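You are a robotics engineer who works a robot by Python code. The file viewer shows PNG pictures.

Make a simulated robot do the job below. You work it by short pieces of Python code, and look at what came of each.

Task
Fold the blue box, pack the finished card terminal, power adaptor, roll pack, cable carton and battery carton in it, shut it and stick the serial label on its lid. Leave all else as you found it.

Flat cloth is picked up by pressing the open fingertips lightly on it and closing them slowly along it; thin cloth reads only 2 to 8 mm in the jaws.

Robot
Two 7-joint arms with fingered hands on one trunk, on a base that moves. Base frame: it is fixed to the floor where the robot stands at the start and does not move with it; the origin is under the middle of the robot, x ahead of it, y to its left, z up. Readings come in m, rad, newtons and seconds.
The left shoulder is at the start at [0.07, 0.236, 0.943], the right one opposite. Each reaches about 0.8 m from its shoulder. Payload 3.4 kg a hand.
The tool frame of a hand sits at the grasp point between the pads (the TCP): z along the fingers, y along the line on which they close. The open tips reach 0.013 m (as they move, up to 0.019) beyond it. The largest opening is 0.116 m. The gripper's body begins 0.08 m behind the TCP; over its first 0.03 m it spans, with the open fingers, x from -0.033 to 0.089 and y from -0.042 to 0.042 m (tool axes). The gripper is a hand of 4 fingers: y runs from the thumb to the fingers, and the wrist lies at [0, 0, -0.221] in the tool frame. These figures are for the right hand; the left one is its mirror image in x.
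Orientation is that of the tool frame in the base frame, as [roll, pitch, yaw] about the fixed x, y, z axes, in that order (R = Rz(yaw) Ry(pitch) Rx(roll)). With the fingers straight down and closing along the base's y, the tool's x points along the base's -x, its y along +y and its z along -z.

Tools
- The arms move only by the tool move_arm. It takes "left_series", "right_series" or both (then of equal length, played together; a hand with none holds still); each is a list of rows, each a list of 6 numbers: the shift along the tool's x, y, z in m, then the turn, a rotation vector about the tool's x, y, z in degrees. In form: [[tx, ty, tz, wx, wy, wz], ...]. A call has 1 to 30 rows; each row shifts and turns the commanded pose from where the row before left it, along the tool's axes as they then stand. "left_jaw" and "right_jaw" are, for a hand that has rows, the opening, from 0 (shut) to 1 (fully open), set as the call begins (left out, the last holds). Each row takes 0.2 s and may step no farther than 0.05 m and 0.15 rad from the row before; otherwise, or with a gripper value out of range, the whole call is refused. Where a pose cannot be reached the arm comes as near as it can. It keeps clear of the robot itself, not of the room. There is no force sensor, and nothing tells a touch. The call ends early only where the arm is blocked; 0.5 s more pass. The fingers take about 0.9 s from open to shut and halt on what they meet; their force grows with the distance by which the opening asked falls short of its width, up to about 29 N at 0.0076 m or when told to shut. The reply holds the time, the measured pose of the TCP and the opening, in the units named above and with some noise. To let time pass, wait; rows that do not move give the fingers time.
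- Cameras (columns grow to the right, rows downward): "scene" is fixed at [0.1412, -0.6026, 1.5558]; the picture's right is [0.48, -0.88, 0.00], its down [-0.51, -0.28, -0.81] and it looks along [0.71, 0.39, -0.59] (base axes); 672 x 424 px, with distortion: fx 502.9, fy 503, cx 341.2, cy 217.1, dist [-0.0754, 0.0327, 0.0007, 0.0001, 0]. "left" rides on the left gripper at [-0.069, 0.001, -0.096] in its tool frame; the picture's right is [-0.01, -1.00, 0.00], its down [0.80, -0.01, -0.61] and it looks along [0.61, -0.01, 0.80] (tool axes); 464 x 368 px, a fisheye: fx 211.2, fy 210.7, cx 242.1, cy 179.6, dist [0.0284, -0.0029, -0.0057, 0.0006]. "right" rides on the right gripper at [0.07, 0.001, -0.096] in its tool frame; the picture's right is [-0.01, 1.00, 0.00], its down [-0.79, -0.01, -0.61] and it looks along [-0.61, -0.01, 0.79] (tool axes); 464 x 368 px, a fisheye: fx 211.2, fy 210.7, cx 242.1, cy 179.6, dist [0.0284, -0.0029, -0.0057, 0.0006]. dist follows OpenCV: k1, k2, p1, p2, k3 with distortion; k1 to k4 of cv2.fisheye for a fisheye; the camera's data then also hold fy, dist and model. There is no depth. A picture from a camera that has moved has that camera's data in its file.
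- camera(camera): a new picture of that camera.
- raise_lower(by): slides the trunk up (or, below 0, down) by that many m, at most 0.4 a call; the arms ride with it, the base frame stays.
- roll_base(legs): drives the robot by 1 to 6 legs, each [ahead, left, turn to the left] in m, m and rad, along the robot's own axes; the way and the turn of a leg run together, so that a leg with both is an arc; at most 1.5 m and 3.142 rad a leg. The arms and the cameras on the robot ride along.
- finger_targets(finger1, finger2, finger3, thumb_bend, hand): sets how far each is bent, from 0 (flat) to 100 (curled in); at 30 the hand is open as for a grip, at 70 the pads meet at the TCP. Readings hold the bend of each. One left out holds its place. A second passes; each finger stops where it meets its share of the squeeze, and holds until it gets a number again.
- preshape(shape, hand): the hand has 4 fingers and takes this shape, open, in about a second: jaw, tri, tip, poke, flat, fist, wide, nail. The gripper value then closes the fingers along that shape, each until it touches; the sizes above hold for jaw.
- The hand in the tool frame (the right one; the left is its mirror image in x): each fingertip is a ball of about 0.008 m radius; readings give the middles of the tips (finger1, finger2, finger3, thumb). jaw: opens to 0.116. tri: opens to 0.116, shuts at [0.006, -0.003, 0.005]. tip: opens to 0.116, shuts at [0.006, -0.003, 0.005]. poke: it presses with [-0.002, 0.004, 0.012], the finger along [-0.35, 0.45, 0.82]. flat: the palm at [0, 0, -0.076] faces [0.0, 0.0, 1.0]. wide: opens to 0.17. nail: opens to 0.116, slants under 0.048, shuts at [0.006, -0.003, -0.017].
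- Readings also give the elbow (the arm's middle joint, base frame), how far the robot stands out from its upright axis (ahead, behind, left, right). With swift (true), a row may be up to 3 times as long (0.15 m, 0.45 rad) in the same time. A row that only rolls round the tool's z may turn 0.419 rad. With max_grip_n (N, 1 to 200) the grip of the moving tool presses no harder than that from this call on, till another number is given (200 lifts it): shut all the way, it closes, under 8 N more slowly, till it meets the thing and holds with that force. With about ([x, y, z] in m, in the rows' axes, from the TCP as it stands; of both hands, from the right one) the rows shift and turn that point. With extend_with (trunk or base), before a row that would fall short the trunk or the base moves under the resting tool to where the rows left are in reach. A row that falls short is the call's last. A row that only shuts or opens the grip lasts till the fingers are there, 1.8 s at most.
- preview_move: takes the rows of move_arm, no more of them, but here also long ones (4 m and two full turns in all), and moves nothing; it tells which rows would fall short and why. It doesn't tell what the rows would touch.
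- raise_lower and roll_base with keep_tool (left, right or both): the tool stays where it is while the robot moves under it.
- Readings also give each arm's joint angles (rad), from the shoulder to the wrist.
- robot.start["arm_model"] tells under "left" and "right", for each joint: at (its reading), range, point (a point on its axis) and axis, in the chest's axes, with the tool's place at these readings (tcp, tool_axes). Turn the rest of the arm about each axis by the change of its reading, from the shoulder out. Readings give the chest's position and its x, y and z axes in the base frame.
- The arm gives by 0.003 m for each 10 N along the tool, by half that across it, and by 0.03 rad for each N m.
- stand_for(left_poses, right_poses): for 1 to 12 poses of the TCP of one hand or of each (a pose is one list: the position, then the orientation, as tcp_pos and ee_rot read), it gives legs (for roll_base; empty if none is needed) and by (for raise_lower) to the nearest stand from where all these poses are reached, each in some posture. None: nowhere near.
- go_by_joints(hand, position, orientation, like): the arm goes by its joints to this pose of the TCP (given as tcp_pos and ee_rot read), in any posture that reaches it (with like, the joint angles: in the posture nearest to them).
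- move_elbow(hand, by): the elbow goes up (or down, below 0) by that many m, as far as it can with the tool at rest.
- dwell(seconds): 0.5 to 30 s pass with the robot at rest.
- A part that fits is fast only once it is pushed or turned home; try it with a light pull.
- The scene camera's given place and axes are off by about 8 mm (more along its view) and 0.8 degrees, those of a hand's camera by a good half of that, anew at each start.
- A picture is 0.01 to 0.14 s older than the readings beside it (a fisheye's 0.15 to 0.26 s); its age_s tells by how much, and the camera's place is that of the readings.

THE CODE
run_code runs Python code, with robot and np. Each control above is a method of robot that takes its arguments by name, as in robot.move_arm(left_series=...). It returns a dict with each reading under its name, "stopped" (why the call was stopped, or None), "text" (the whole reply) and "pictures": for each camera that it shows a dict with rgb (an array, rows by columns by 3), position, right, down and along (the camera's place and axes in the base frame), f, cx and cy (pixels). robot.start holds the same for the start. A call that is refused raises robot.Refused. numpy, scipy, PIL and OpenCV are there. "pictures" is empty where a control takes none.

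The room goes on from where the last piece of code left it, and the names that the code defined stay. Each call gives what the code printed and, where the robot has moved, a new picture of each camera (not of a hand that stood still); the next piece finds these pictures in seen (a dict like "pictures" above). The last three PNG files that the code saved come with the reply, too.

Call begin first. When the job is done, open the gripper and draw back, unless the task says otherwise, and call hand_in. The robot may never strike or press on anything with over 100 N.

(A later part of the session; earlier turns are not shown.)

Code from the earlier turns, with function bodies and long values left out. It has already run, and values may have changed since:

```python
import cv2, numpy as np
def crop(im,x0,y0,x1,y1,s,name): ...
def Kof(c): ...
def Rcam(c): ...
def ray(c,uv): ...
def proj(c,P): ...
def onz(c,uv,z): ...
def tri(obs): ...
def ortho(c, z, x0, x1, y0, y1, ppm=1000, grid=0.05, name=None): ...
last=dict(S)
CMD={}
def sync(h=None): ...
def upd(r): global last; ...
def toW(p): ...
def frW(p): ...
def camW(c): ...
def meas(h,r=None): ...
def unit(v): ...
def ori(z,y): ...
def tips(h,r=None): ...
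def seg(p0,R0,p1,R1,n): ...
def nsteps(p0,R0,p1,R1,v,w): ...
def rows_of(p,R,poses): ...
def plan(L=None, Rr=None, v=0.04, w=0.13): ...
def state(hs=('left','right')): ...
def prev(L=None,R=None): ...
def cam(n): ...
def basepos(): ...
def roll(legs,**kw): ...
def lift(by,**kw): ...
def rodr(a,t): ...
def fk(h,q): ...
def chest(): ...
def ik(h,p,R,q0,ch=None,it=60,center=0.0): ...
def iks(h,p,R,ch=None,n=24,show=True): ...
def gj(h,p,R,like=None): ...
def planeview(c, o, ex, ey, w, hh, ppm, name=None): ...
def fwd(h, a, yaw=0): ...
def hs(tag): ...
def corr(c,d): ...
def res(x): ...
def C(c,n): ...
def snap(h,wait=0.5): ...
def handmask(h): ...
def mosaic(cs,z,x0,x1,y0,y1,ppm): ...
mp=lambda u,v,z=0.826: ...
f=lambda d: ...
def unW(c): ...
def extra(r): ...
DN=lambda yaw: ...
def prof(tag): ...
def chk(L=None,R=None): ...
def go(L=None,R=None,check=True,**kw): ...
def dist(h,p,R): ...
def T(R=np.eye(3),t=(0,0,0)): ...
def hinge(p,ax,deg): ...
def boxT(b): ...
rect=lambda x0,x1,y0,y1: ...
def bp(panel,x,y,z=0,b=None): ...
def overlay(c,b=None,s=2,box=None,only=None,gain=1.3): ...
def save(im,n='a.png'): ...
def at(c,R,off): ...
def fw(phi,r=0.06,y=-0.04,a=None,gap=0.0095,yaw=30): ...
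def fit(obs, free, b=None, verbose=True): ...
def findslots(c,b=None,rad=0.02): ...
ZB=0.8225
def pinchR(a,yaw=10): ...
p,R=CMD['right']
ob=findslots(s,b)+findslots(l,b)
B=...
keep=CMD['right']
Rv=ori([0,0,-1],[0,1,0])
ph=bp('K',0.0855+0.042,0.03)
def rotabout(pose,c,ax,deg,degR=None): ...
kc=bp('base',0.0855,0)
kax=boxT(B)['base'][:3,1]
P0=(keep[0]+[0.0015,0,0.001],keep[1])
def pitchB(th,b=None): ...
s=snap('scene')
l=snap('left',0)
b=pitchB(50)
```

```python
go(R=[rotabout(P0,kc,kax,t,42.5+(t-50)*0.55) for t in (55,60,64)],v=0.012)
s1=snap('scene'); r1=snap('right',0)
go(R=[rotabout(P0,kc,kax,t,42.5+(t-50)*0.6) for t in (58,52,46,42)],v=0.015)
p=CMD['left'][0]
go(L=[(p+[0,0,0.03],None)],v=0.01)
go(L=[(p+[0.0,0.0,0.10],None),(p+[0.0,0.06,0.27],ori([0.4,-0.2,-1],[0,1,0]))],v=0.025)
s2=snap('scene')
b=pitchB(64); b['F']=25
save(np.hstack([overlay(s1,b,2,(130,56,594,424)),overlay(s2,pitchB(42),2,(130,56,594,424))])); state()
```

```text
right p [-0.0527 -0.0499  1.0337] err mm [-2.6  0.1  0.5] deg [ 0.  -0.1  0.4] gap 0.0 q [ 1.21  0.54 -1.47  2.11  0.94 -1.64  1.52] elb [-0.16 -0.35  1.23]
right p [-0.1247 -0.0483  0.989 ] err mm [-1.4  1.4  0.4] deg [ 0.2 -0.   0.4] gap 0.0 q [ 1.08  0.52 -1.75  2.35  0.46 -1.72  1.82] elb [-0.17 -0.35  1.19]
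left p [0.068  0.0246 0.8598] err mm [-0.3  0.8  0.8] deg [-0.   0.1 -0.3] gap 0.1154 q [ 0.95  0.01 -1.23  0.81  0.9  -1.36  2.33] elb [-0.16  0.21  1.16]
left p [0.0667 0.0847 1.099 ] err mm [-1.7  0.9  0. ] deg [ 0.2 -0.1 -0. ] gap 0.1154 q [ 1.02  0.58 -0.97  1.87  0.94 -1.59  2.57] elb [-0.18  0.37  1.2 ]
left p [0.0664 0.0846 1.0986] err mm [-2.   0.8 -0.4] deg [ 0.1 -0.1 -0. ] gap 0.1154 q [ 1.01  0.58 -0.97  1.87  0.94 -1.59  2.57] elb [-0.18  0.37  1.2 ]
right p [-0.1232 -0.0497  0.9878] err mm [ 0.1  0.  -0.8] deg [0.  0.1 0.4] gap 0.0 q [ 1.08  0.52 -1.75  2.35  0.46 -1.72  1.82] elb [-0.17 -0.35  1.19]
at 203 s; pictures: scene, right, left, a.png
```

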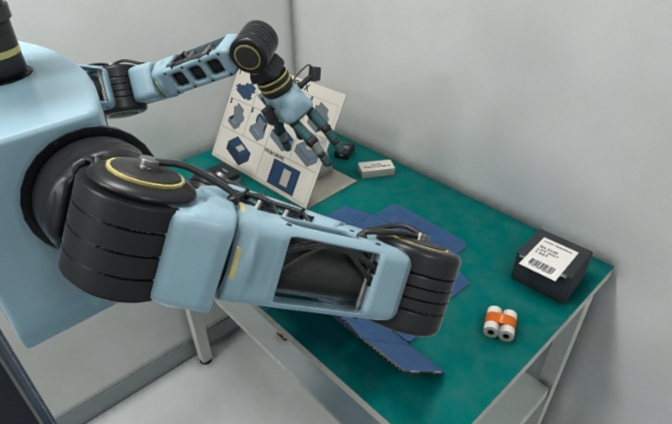

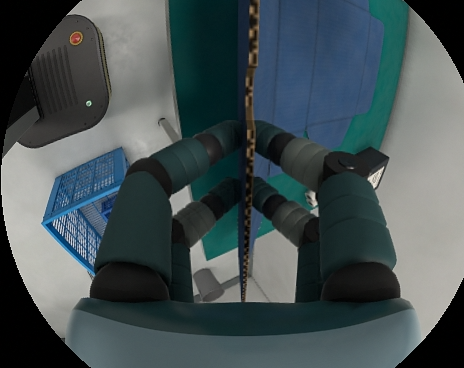

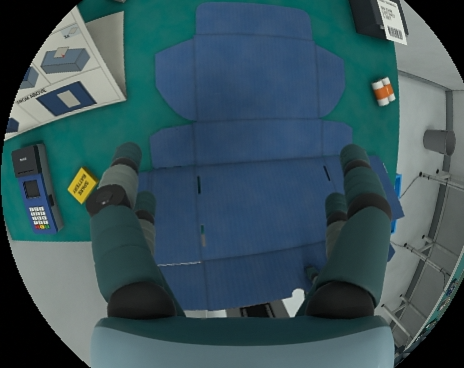

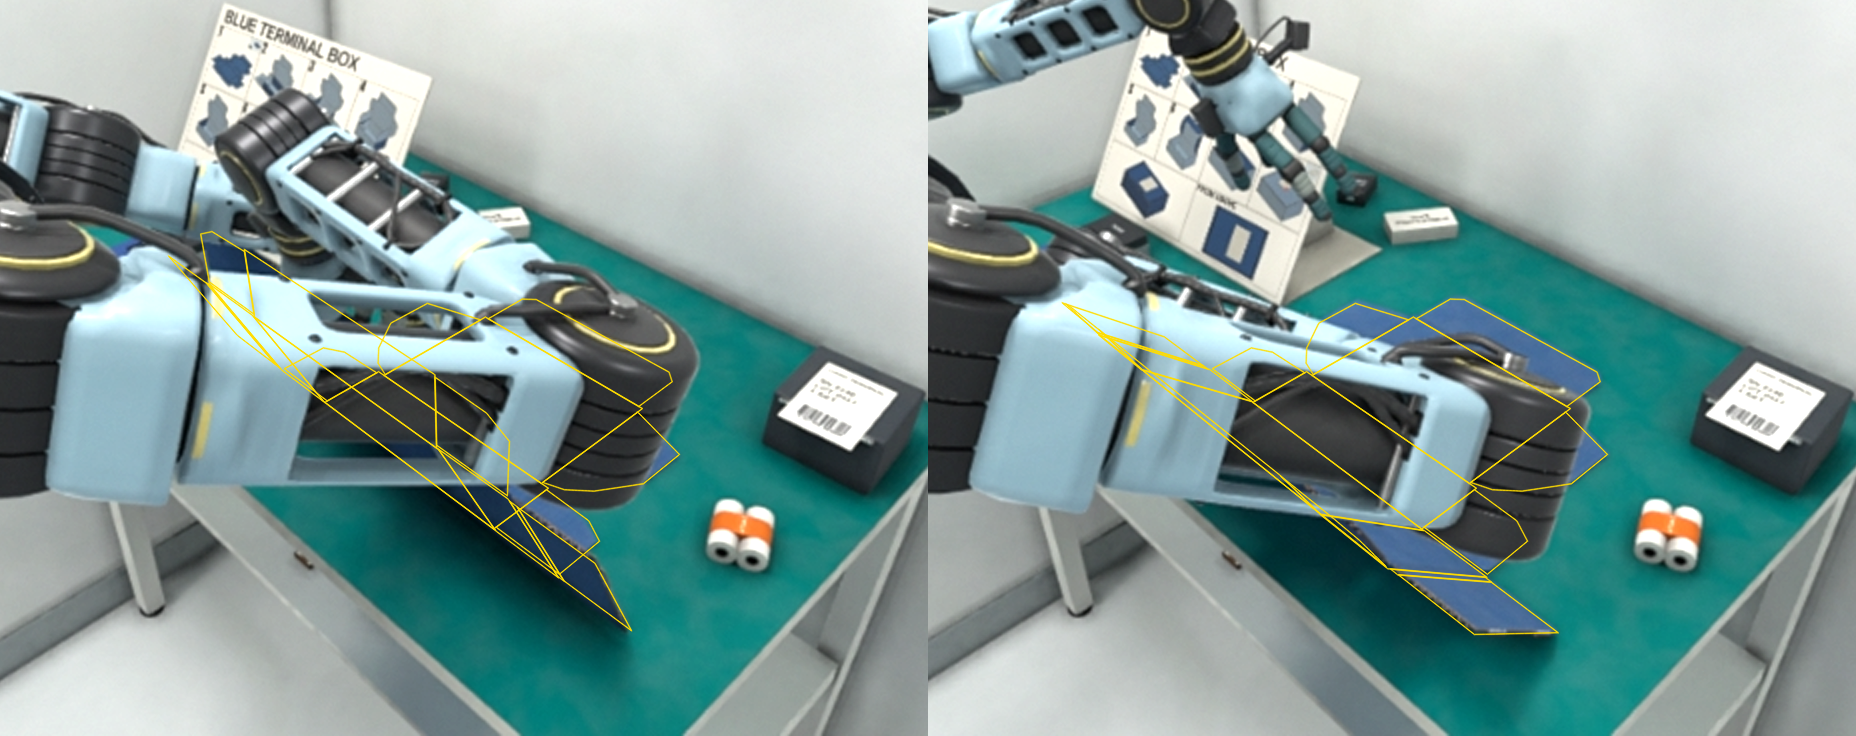

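```python
go(R=[rotabout(P0,kc,kax,t,t*0.88) for t in (36,30,24,18,12,6,2,0)],v=0.015)
s=snap('scene'); l=snap('left',0)
B['K']=30
save(np.hstack([overlay(s,B,2,(130,56,594,424)),overlay(l,B)])); state()
```

```text
right p [-0.1952 -0.049   0.8443] err mm [ 0.4  0.5 -0.3] deg [-0.2 -0.   0.1] gap 0.0 q [ 0.51  0.26 -2.22  1.66 -0.71 -1.86  2.17] elb [-0.28 -0.29  1.07]
left p [0.0664 0.0848 1.0985] err mm [-1.9  1.  -0.5] deg [ 0.1 -0.1 -0. ] gap 0.1154 q [ 1.01  0.58 -0.97  1.87  0.94 -1.59  2.56] elb [-0.18  0.37  1.2 ]
right p [-0.1952 -0.0491  0.8443] err mm [ 0.4  0.4 -0.3] deg [-0.2 -0.   0.2] gap 0.0 q [ 0.52  0.26 -2.22  1.66 -0.71 -1.86  2.17] elb [-0.27 -0.28  1.07]
at 207 s; pictures: scene, right, a.png
```

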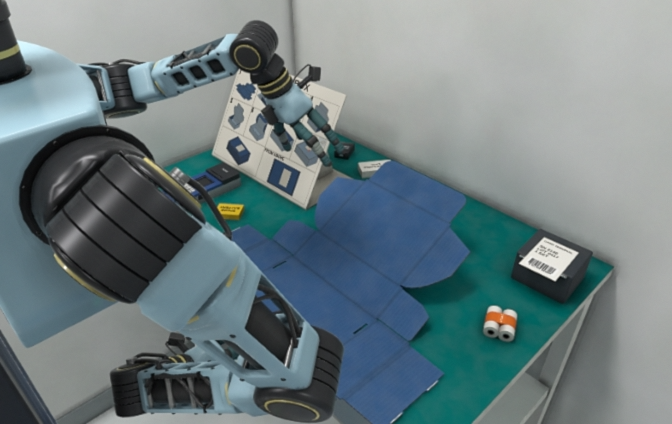

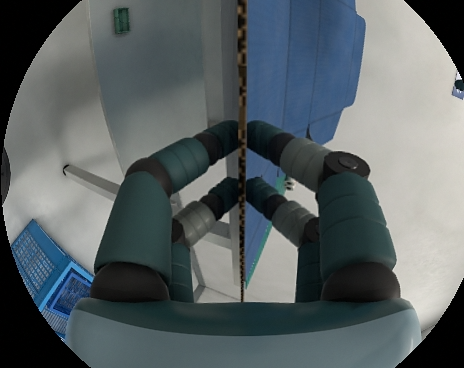

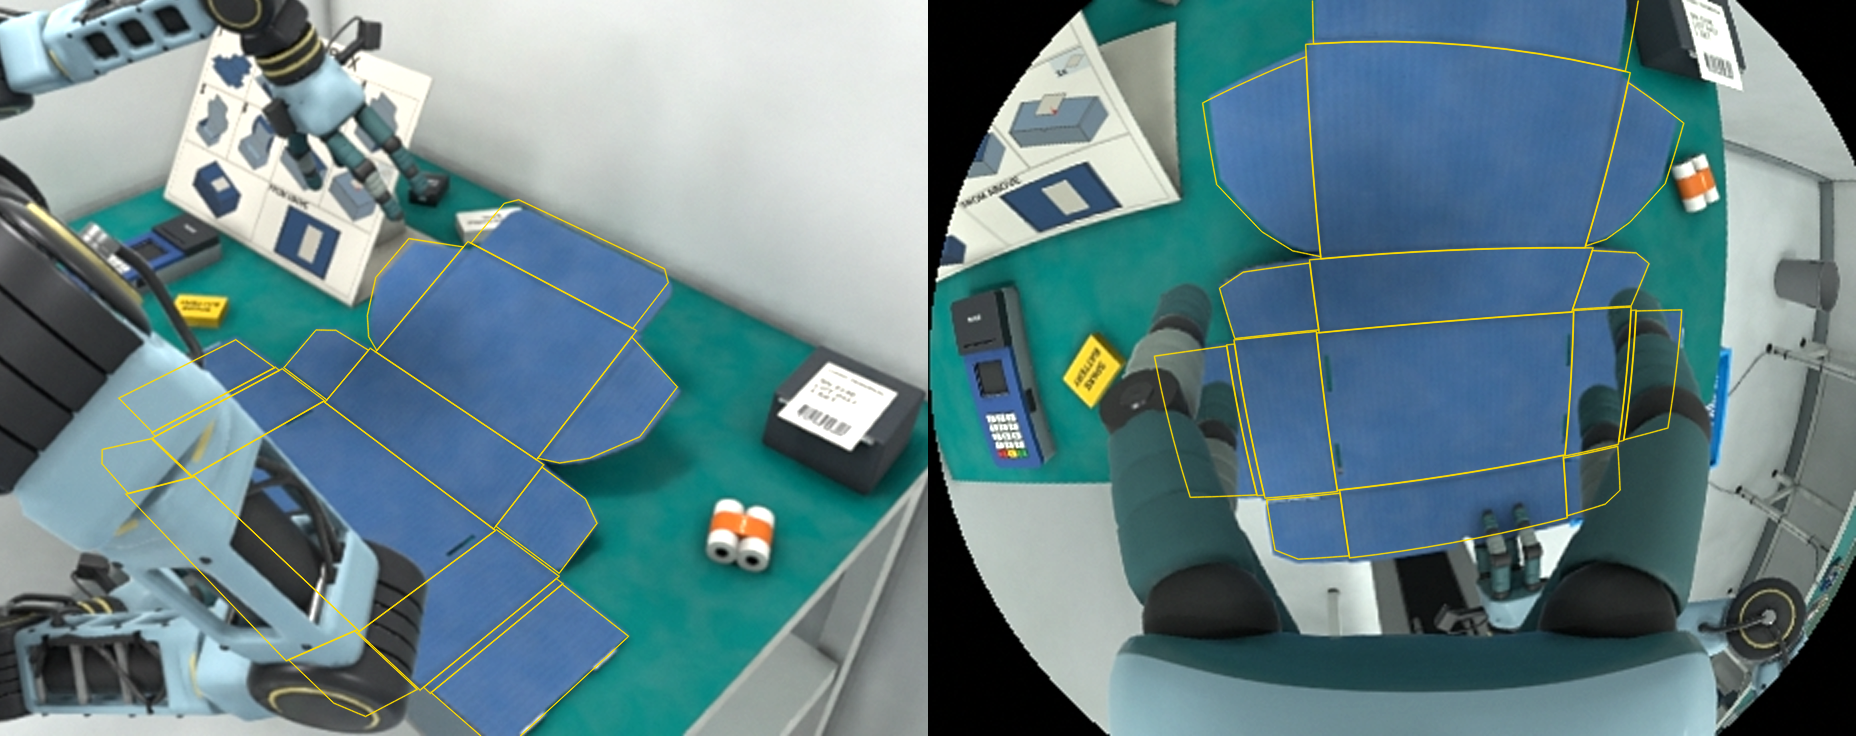

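```python
B['lid']=-2
Rh2=ori([0,-0.45,-1],[0,1,0])
go(L=[(np.array([-0.06,0.11,0.95]),Rh2),(np.array([-0.062,0.085,0.85]),Rh2)],lj=0.0)
go(L=(np.array([-0.062,0.085,0.8325]),Rh2),v=0.006)
fc=bp('base',-0.0855,0); fax=boxT(B)['base'][:3,1]
P0=(keep[0]+[0.001,0,0.0],keep[1])
path=[rotabout(P0,fc,fax,t,t*0.8) for t in range(5,96,6)]
print(chk(R=path))
go(R=path,v=0.012)
s1=snap('scene'); r1=snap('right',0)
save(np.hstack([overlay(s1,dict(B,F=115),2,(130,56,594,424)),overlay(r1,dict(B,F=115))])); state()
```

```text
left p [-0.0641  0.0875  0.8525] err mm [-2.1  2.5  2.5] deg [ 0.3 -0.2 -0.1] gap 0.0594 q [ 0.49  0.7  -1.05  1.72  1.06 -1.1   2.35] elb [-0.27  0.39  1.12]
left p [-0.0632  0.093   0.8458] err mm [-1.2  8.  13.3] deg [ 2.2 -1.2  0.7] gap 0.0288 q [ 0.49  0.69 -1.06  1.7   1.02 -1.1   2.37] elb [-0.27  0.39  1.12]
[]
right p [-0.1217 -0.0524  0.8755] err mm [-4.4 -2.6  1.9] deg [-0.2 -0.   0.5] gap 0.0002 q [ 0.77  0.45 -1.38  1.73  0.97 -1.55  1.23] elb [-0.21 -0.33  1.13]
left p [-0.0617  0.0946  0.8433] err mm [ 0.3  9.6 10.8] deg [ 2.1 -1.2  0.6] gap 0.0061 q [ 0.48  0.69 -1.06  1.7   1.02 -1.1   2.36] elb [-0.27  0.39  1.12]
right p [-0.1216 -0.0524  0.8756] err mm [-4.3 -2.6  2. ] deg [-0.2 -0.   0.5] gap 0.0002 q [ 0.77  0.45 -1.38  1.73  0.97 -1.55  1.22] elb [-0.21 -0.33  1.13]
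at 215 s; pictures: scene, right, left, a.png
```

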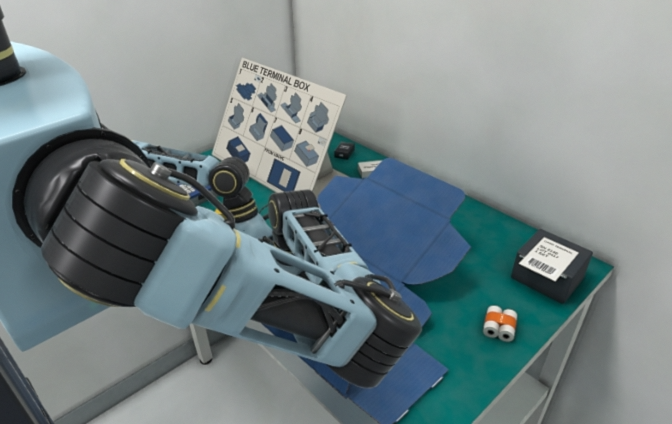

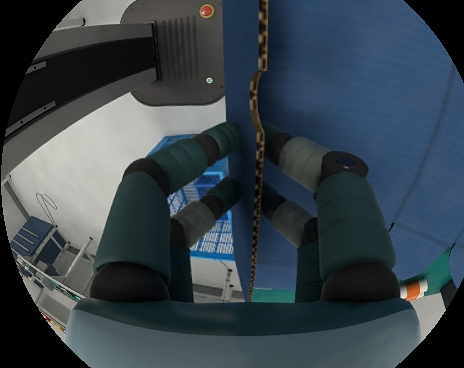

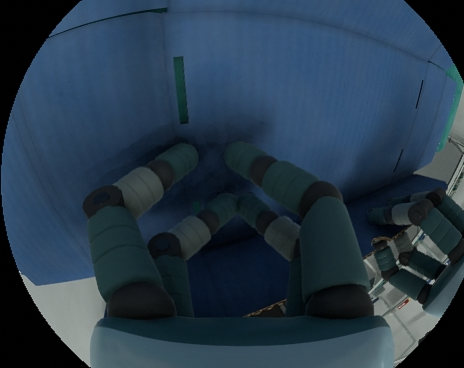

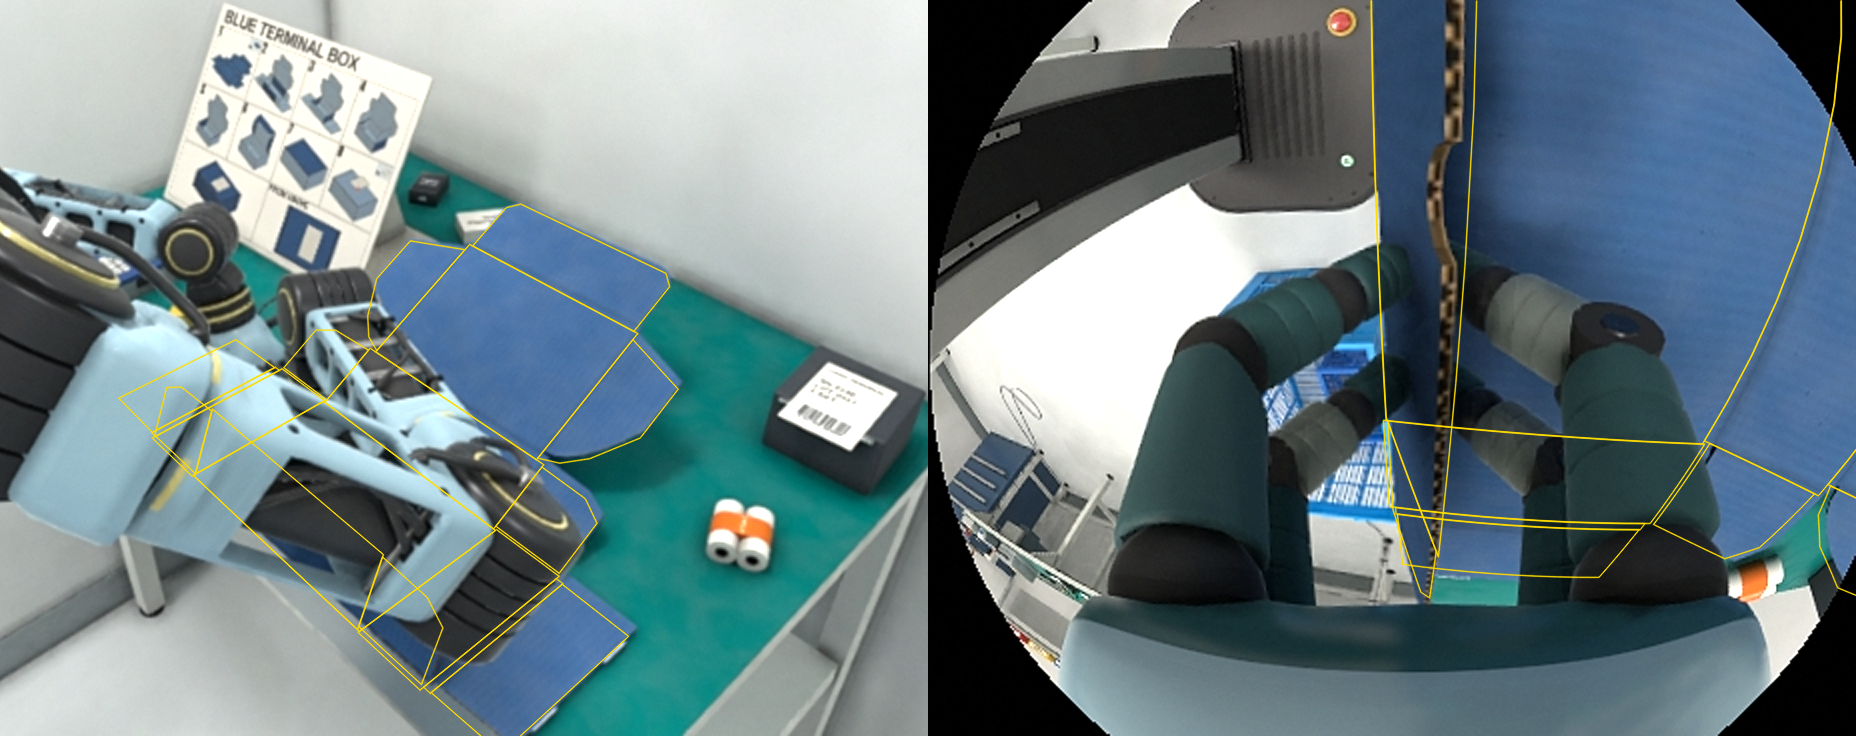

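```python
go(L=(CMD['left'][0]+[0,0,0.004],None),v=0.004); print(last['left_fingertips'])
path=[rotabout(P0,fc,fax,t,t*0.85) for t in (88,80,72)]
go(R=path,v=0.01,quiet=True)
go(R=(None,None),rj=0.45,max_grip_n=200)
p,R=CMD['right']
go(R=(p+[0,0,0.045],None),v=0.015)
r1=snap('right'); l1=snap('left',0)
save(np.hstack([overlay(l1,dict(B,F=85)),overlay(r1,dict(B,F=85))])); state()
```

```text
left p [-0.0617  0.0923  0.8455] err mm [0.3 7.3 9. ] deg [ 1.9 -1.1  0.6] gap 0.0061 q [ 0.48  0.69 -1.06  1.71  1.02 -1.1   2.36] elb [-0.27  0.39  1.12]
[[-0.0192, 0.0322, 0.0017], [0.019, 0.0074, 0.0028], [0.0188, -0.0042, 0.0021], [-0.019, 0.0011, 0.0024]]
right p [-0.1394 -0.0487  0.878 ] err mm [-0.1  1.  -1.6] deg [-0.1 -0.2  0.4] gap 0.0518 q [ 0.72  0.52 -1.49  1.99  0.64 -1.52  1.45] elb [-0.22 -0.35  1.13]
right p [-0.1393 -0.0501  0.9226] err mm [ 0.  -0.4 -2. ] deg [ 0.  -0.3  0.4] gap 0.0518 q [ 0.78  0.54 -1.44  2.1   0.72 -1.62  1.48] elb [-0.21 -0.36  1.14]
left p [-0.0618  0.093   0.8443] err mm [0.2 8.  7.8] deg [ 1.3 -1.   0.6] gap 0.0057 q [ 0.48  0.69 -1.06  1.7   1.03 -1.09  2.36] elb [-0.27  0.39  1.12]
right p [-0.1394 -0.05    0.9245] err mm [-0.1 -0.3 -0.1] deg [-0.1 -0.3  0.2] gap 0.0518 q [ 0.78  0.54 -1.44  2.1   0.72 -1.63  1.48] elb [-0.21 -0.36  1.14]
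at 223 s; pictures: scene, right, a.png
```

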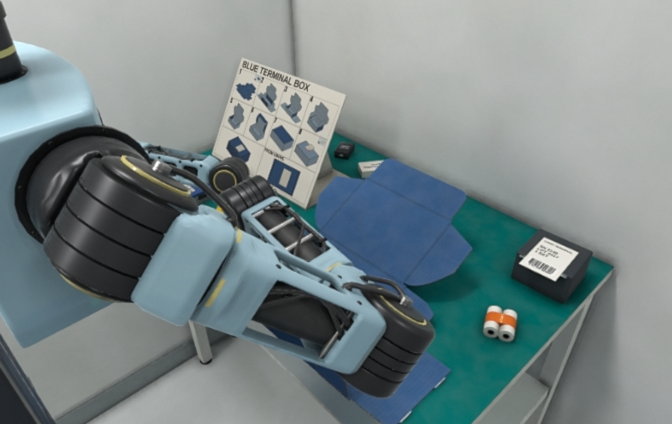

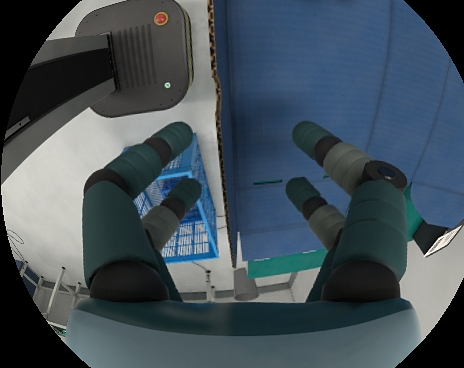

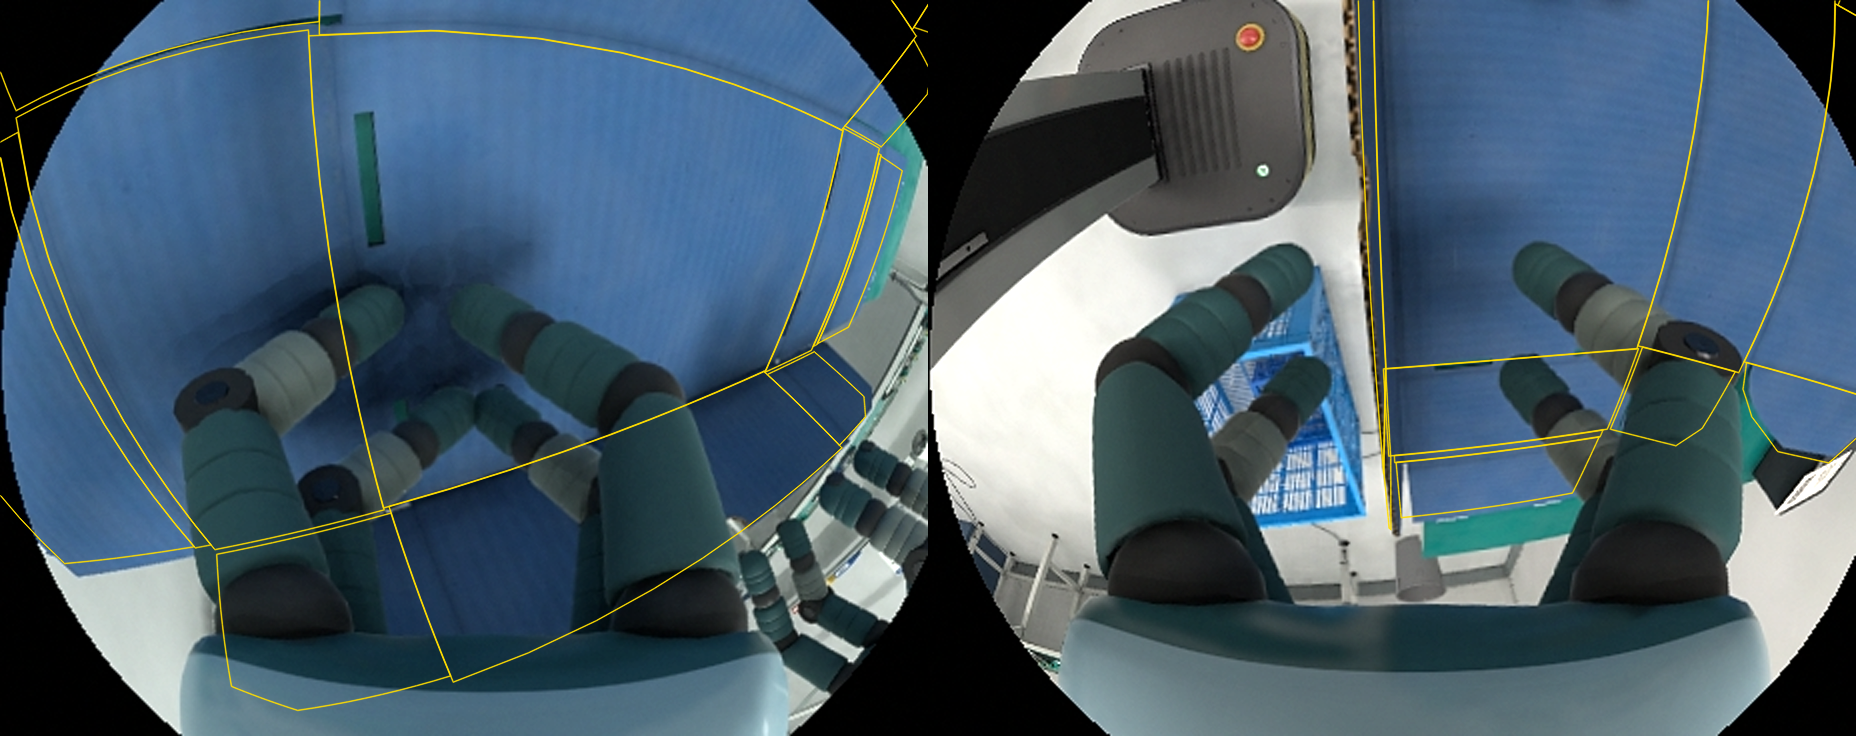

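```python
p=CMD['left'][0]
go(L=(p+[0.01,0.01,0.06],None),v=0.015,lj=0.0); upd(robot.dwell(seconds=1)); print(last['left_fingertips'])
go(R=(CMD['right'][0]+[0.0,0.0,0.04],None),v=0.02,rj=1.0)
r1=snap('right'); l1=snap('left',0); s1=snap('scene',0)
b=dict(B,y=B['y']-0.007)
ob=findslots(l1,b)+findslots(r1,b)+findslots(s1,b); print([(o[0]['h'],o[3]) for o in ob])
B=fit(ob,['x','y','yaw'],b); B['F']=81
save(np.hstack([overlay(l1),overlay(r1)])); state()
```

```text
left p [-0.052   0.0947  0.8974] err mm [ 0.  -0.3  0.9] deg [ 0.  -0.1 -0.1] gap 0.0 q [ 0.53  0.74 -0.99  1.81  1.12 -1.2   2.37] elb [-0.27  0.4   1.14]
[[-0.0192, 0.0069, 0.0044], [0.02, 0.0058, 0.0046], [0.019, -0.0044, 0.006], [-0.019, -0.002, 0.0031]]
right p [-0.1381 -0.0505  0.9631] err mm [ 1.2 -0.8 -1.5] deg [ 0.  -0.2  0.4] gap 0.1146 q [ 0.82  0.54 -1.38  2.18  0.79 -1.73  1.5 ] elb [-0.21 -0.35  1.15]
[('left', (0.0457, 0.1266)), ('left', (0.0457, -0.1266)), ('left', (-0.0457, -0.1266)), ('right', (0.0457, -0.1266)), ('right', (-0.0457, -0.1266))]
{'x': -0.0525, 'y': -0.0141, 'yaw': 1.2722} res [ 0.2  0.   0.1 -0.2  0.1 -0.  -0.3 -0.4  0.1 -0.3]
left p [-0.052   0.0947  0.8973] err mm [ 0.  -0.3  0.8] deg [ 0.  -0.1 -0.1] gap 0.0 q [ 0.53  0.74 -0.99  1.81  1.12 -1.2   2.37] elb [-0.27  0.4   1.14]
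right p [-0.1379 -0.0509  0.9628] err mm [ 1.4 -1.2 -1.8] deg [ 0.  -0.2  0.4] gap 0.1146 q [ 0.82  0.54 -1.38  2.18  0.79 -1.73  1.5 ] elb [-0.21 -0.35  1.15]
at 228 s; pictures: scene, right, left, a.png
```

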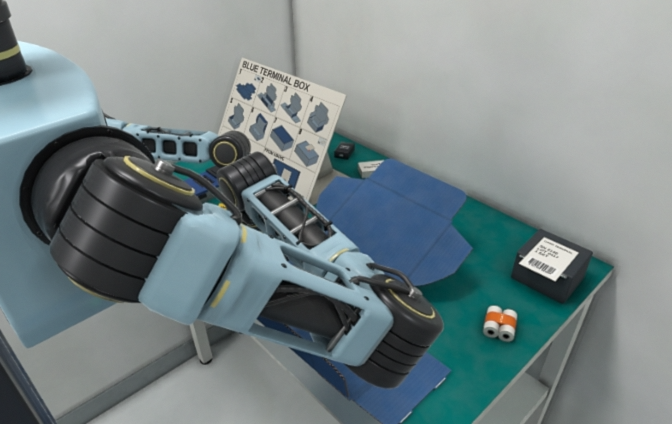

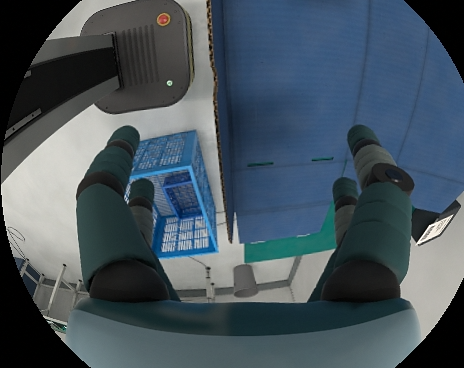

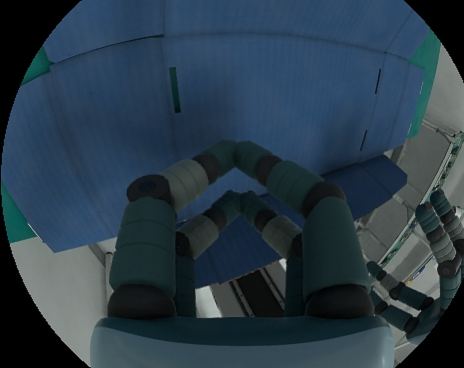

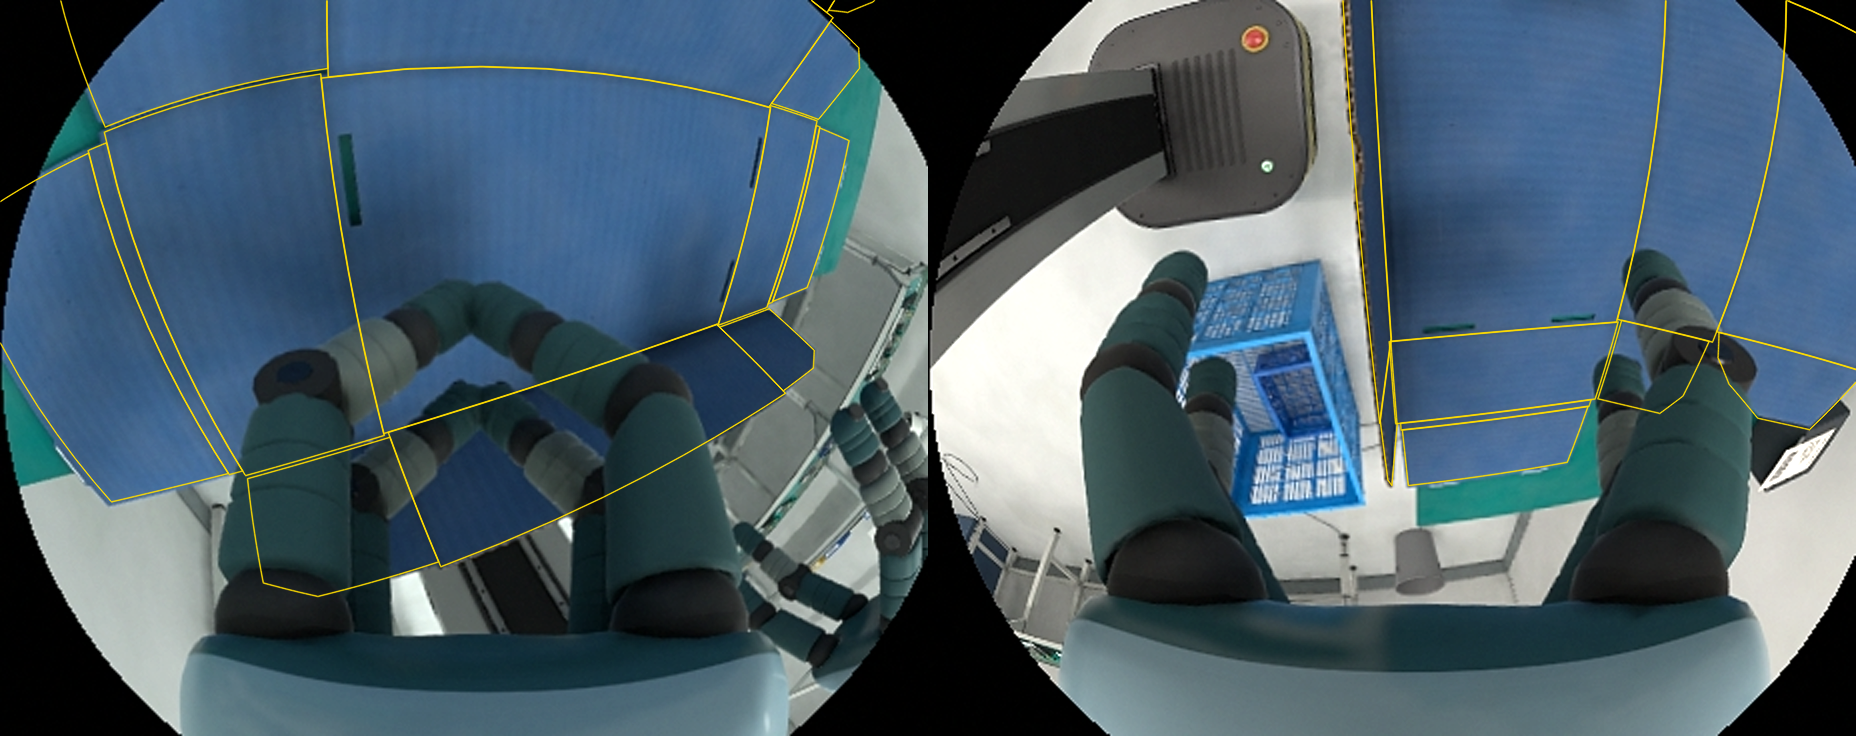

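```python
def press(h,xy,R,zc,depth=0.004,v=0.03):
    k='L' if h=='left' else 'R'
    go(**{k:(np.array([xy[0],xy[1],zc+0.012]),R)},v=v,quiet=True)
    go(**{k:(np.array([xy[0],xy[1],zc-depth]),R)},v=0.006)
press('left',(-0.052,0.075),Rh2,0.838)
def onpanel(pn,x,y,gap,b):   # ball centre on the outer (gap>0) side of a panel
    return bp(pn,x,y,-gap,b)
Rd=DN(B['yaw'])
offT=[0,-0.066,0.005]
def fpush(phi): return at(onpanel('F',-0.0855-0.066,-0.035,0.0095,dict(B,F=phi)),Rd,offT)
q=fpush(72); go(R=[(q[0]+[0,0,0.06],Rd),q],v=0.02)
go(R=[fpush(p) for p in (80,90,100,110,116,121)],v=0.008)
r1=snap('right',1.0)
go(R=[fpush(p) for p in (110,95,78)],v=0.012,quiet=True)
r2=snap('right'); l2=snap('left',0)
save(np.vstack([np.hstack([overlay(r1,dict(B,F=121)),overlay(r2,dict(B,F=90))]),np.hstack([overlay(l2,dict(B,F=90)),overlay(l2,dict(B,F=85))])])); state()
```

```text
left p [-0.0516  0.0742  0.8376] err mm [ 0.4 -0.8  3.6] deg [-0.1 -0.3 -0. ] gap 0.0 q [ 0.5   0.63 -1.06  1.62  1.06 -1.08  2.31] elb [-0.26  0.37  1.12]
right p [-0.0998 -0.0496  0.8862] err mm [ 0.8  0.6 -1.1] deg [ 0.1 -0.1  0.3] gap 0.1147 q [ 0.79  0.47 -1.4   1.81  0.85 -1.53  1.27] elb [-0.2  -0.34  1.14]
right p [-0.0456 -0.0488  0.8886] err mm [-0.2  0.1 -0.4] deg [ 0.1 -0.   0.4] gap 0.115 q [ 0.85  0.39 -1.35  1.61  0.91 -1.51  1.13] elb [-0.19 -0.32  1.15]
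left p [-0.0514  0.074   0.8375] err mm [ 0.6 -1.   3.5] deg [-0.1 -0.3 -0. ] gap 0.0 q [ 0.5   0.63 -1.06  1.62  1.06 -1.08  2.31] elb [-0.27  0.37  1.12]
right p [-0.0936 -0.0489  0.891 ] err mm [0.6 1.1 0.9] deg [ 0.1 -0.1  0.3] gap 0.1157 q [ 0.8   0.46 -1.39  1.8   0.86 -1.54  1.26] elb [-0.2  -0.33  1.14]
at 238 s; pictures: scene, right, left, a.png
```

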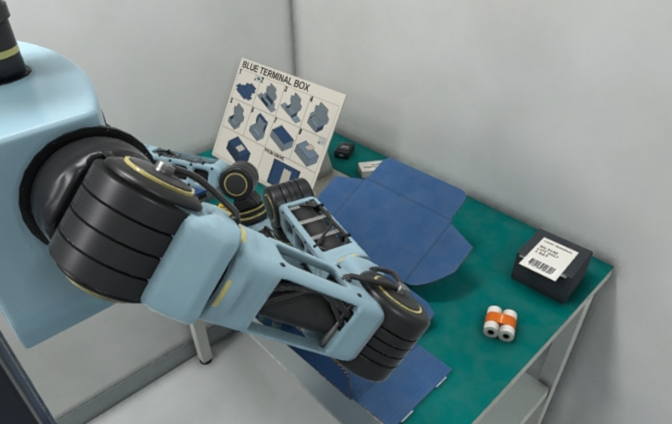

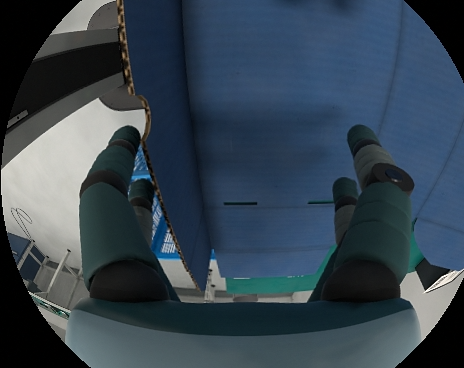

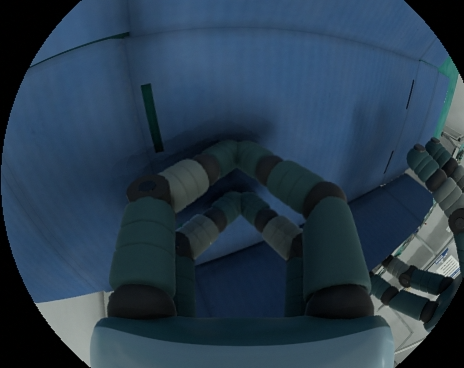

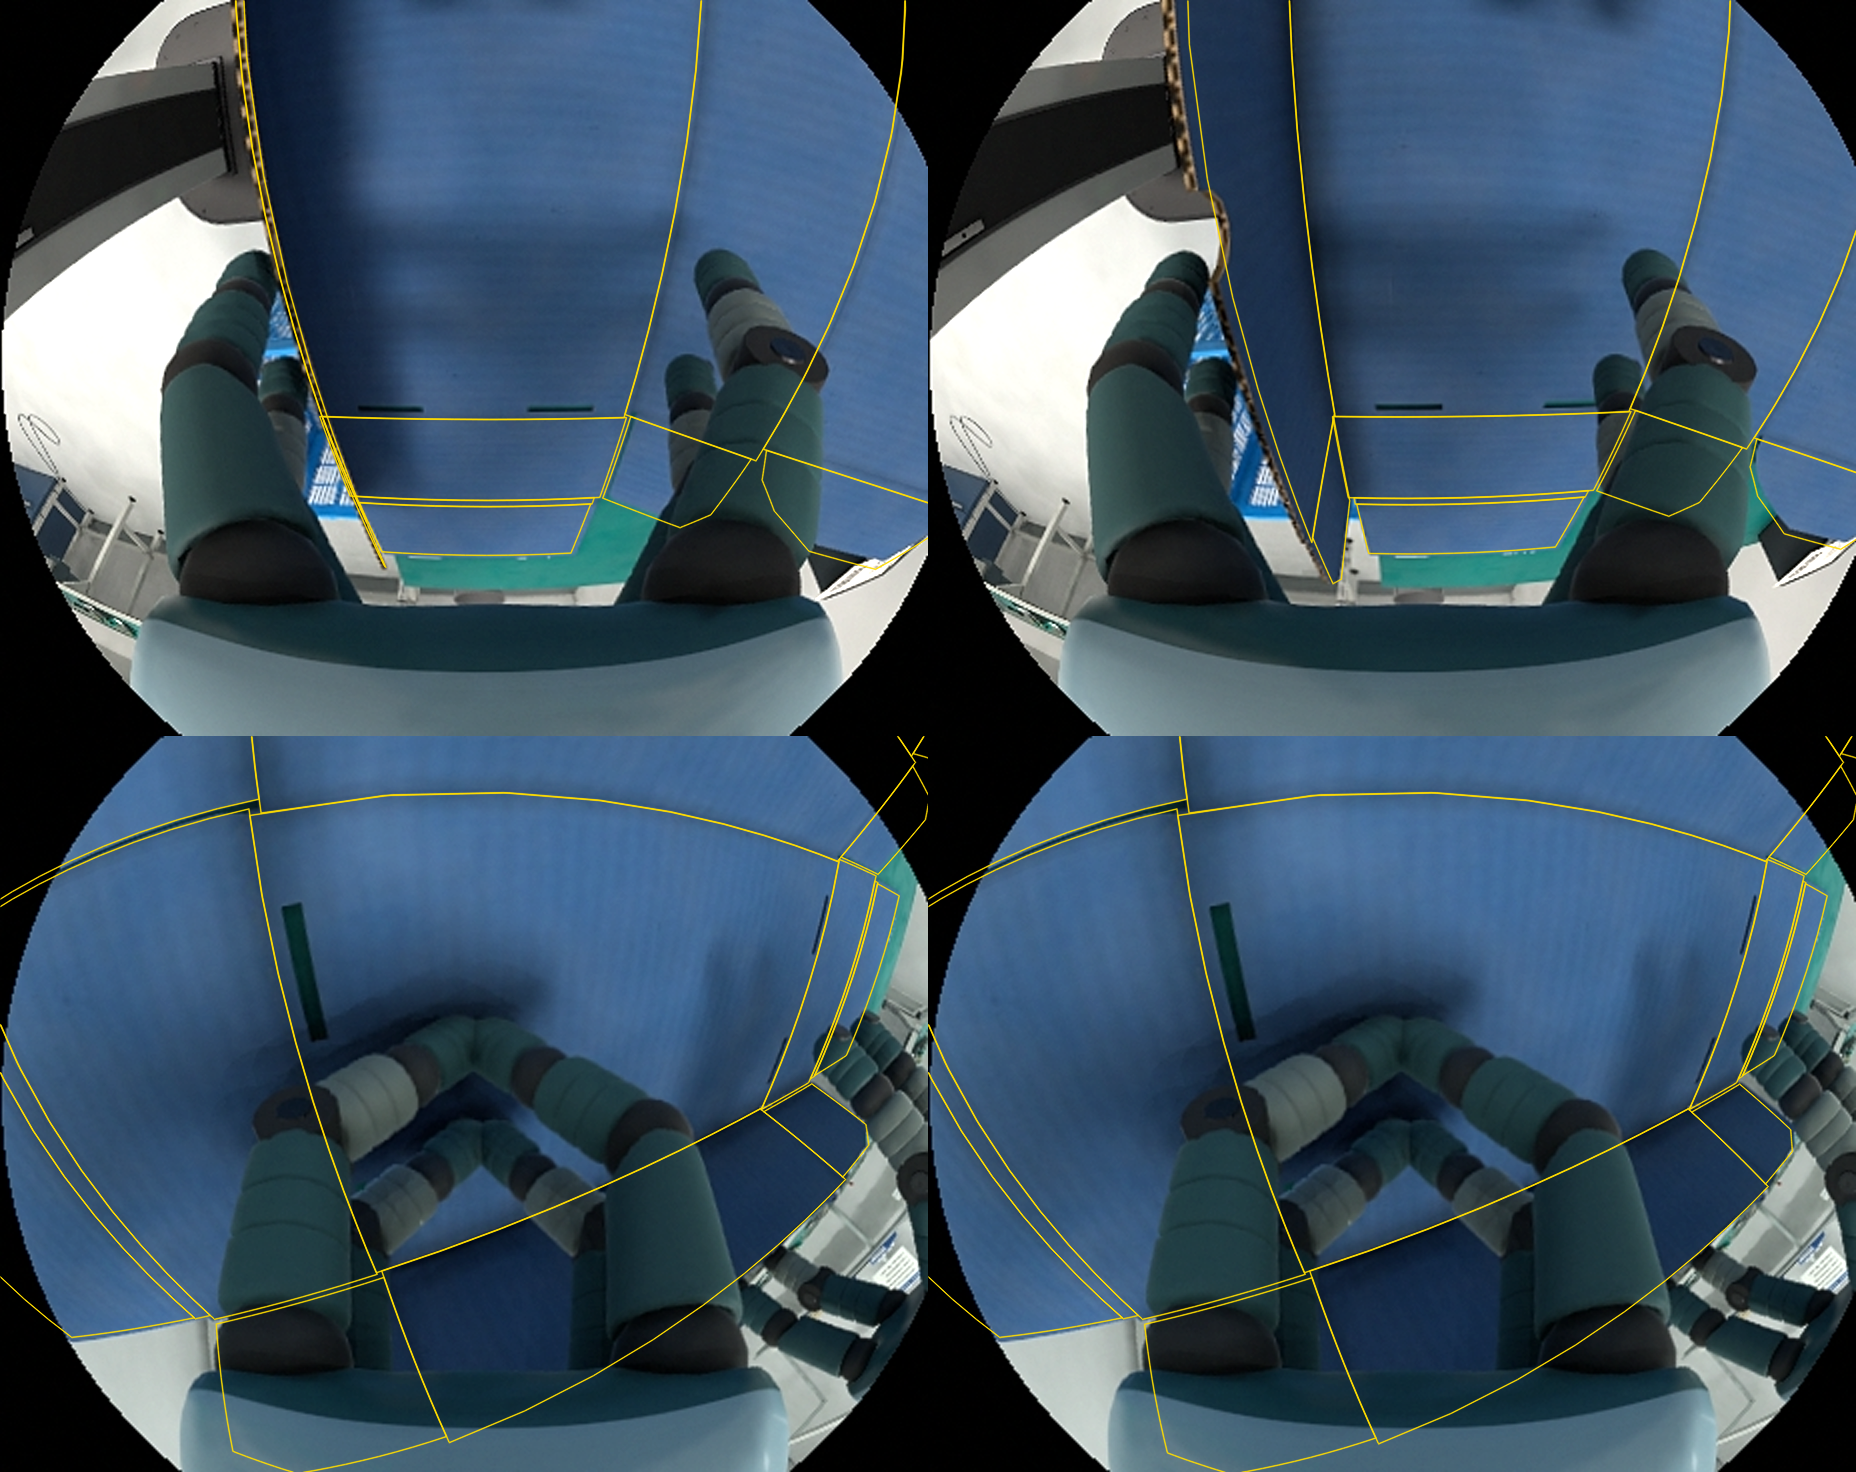

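```python
go(R=[fpush(p) for p in (90,100,110,118,124)],v=0.008,quiet=True)
upd(robot.dwell(seconds=1.0))
go(R=[fpush(p) for p in (110,95,78)],v=0.012,quiet=True)
r2=snap('right',1.0)
save(np.hstack([overlay(r2,dict(B,F=90)),overlay(r2,dict(B,F=87))])); state()
go(R=(CMD['right'][0]+[0,0,0.09],None),v=0.02)
```

```text
left p [-0.0514  0.074   0.8375] err mm [ 0.6 -1.   3.5] deg [-0.1 -0.3 -0. ] gap 0.0 q [ 0.5   0.63 -1.06  1.62  1.06 -1.08  2.31] elb [-0.27  0.37  1.12]
right p [-0.0931 -0.0489  0.8902] err mm [1.1 1.1 0.1] deg [ 0.1 -0.1  0.3] gap 0.1151 q [ 0.8   0.46 -1.4   1.8   0.86 -1.54  1.26] elb [-0.2  -0.33  1.14]
right p [-0.0942 -0.0487  0.978 ] err mm [ 0.   1.4 -2.1] deg [ 0.2 -0.2  0.3] gap 0.1151 q [ 0.9   0.48 -1.27  1.97  1.   -1.75  1.32] elb [-0.19 -0.34  1.16]
at 245 s; pictures: scene, right, a.png
```

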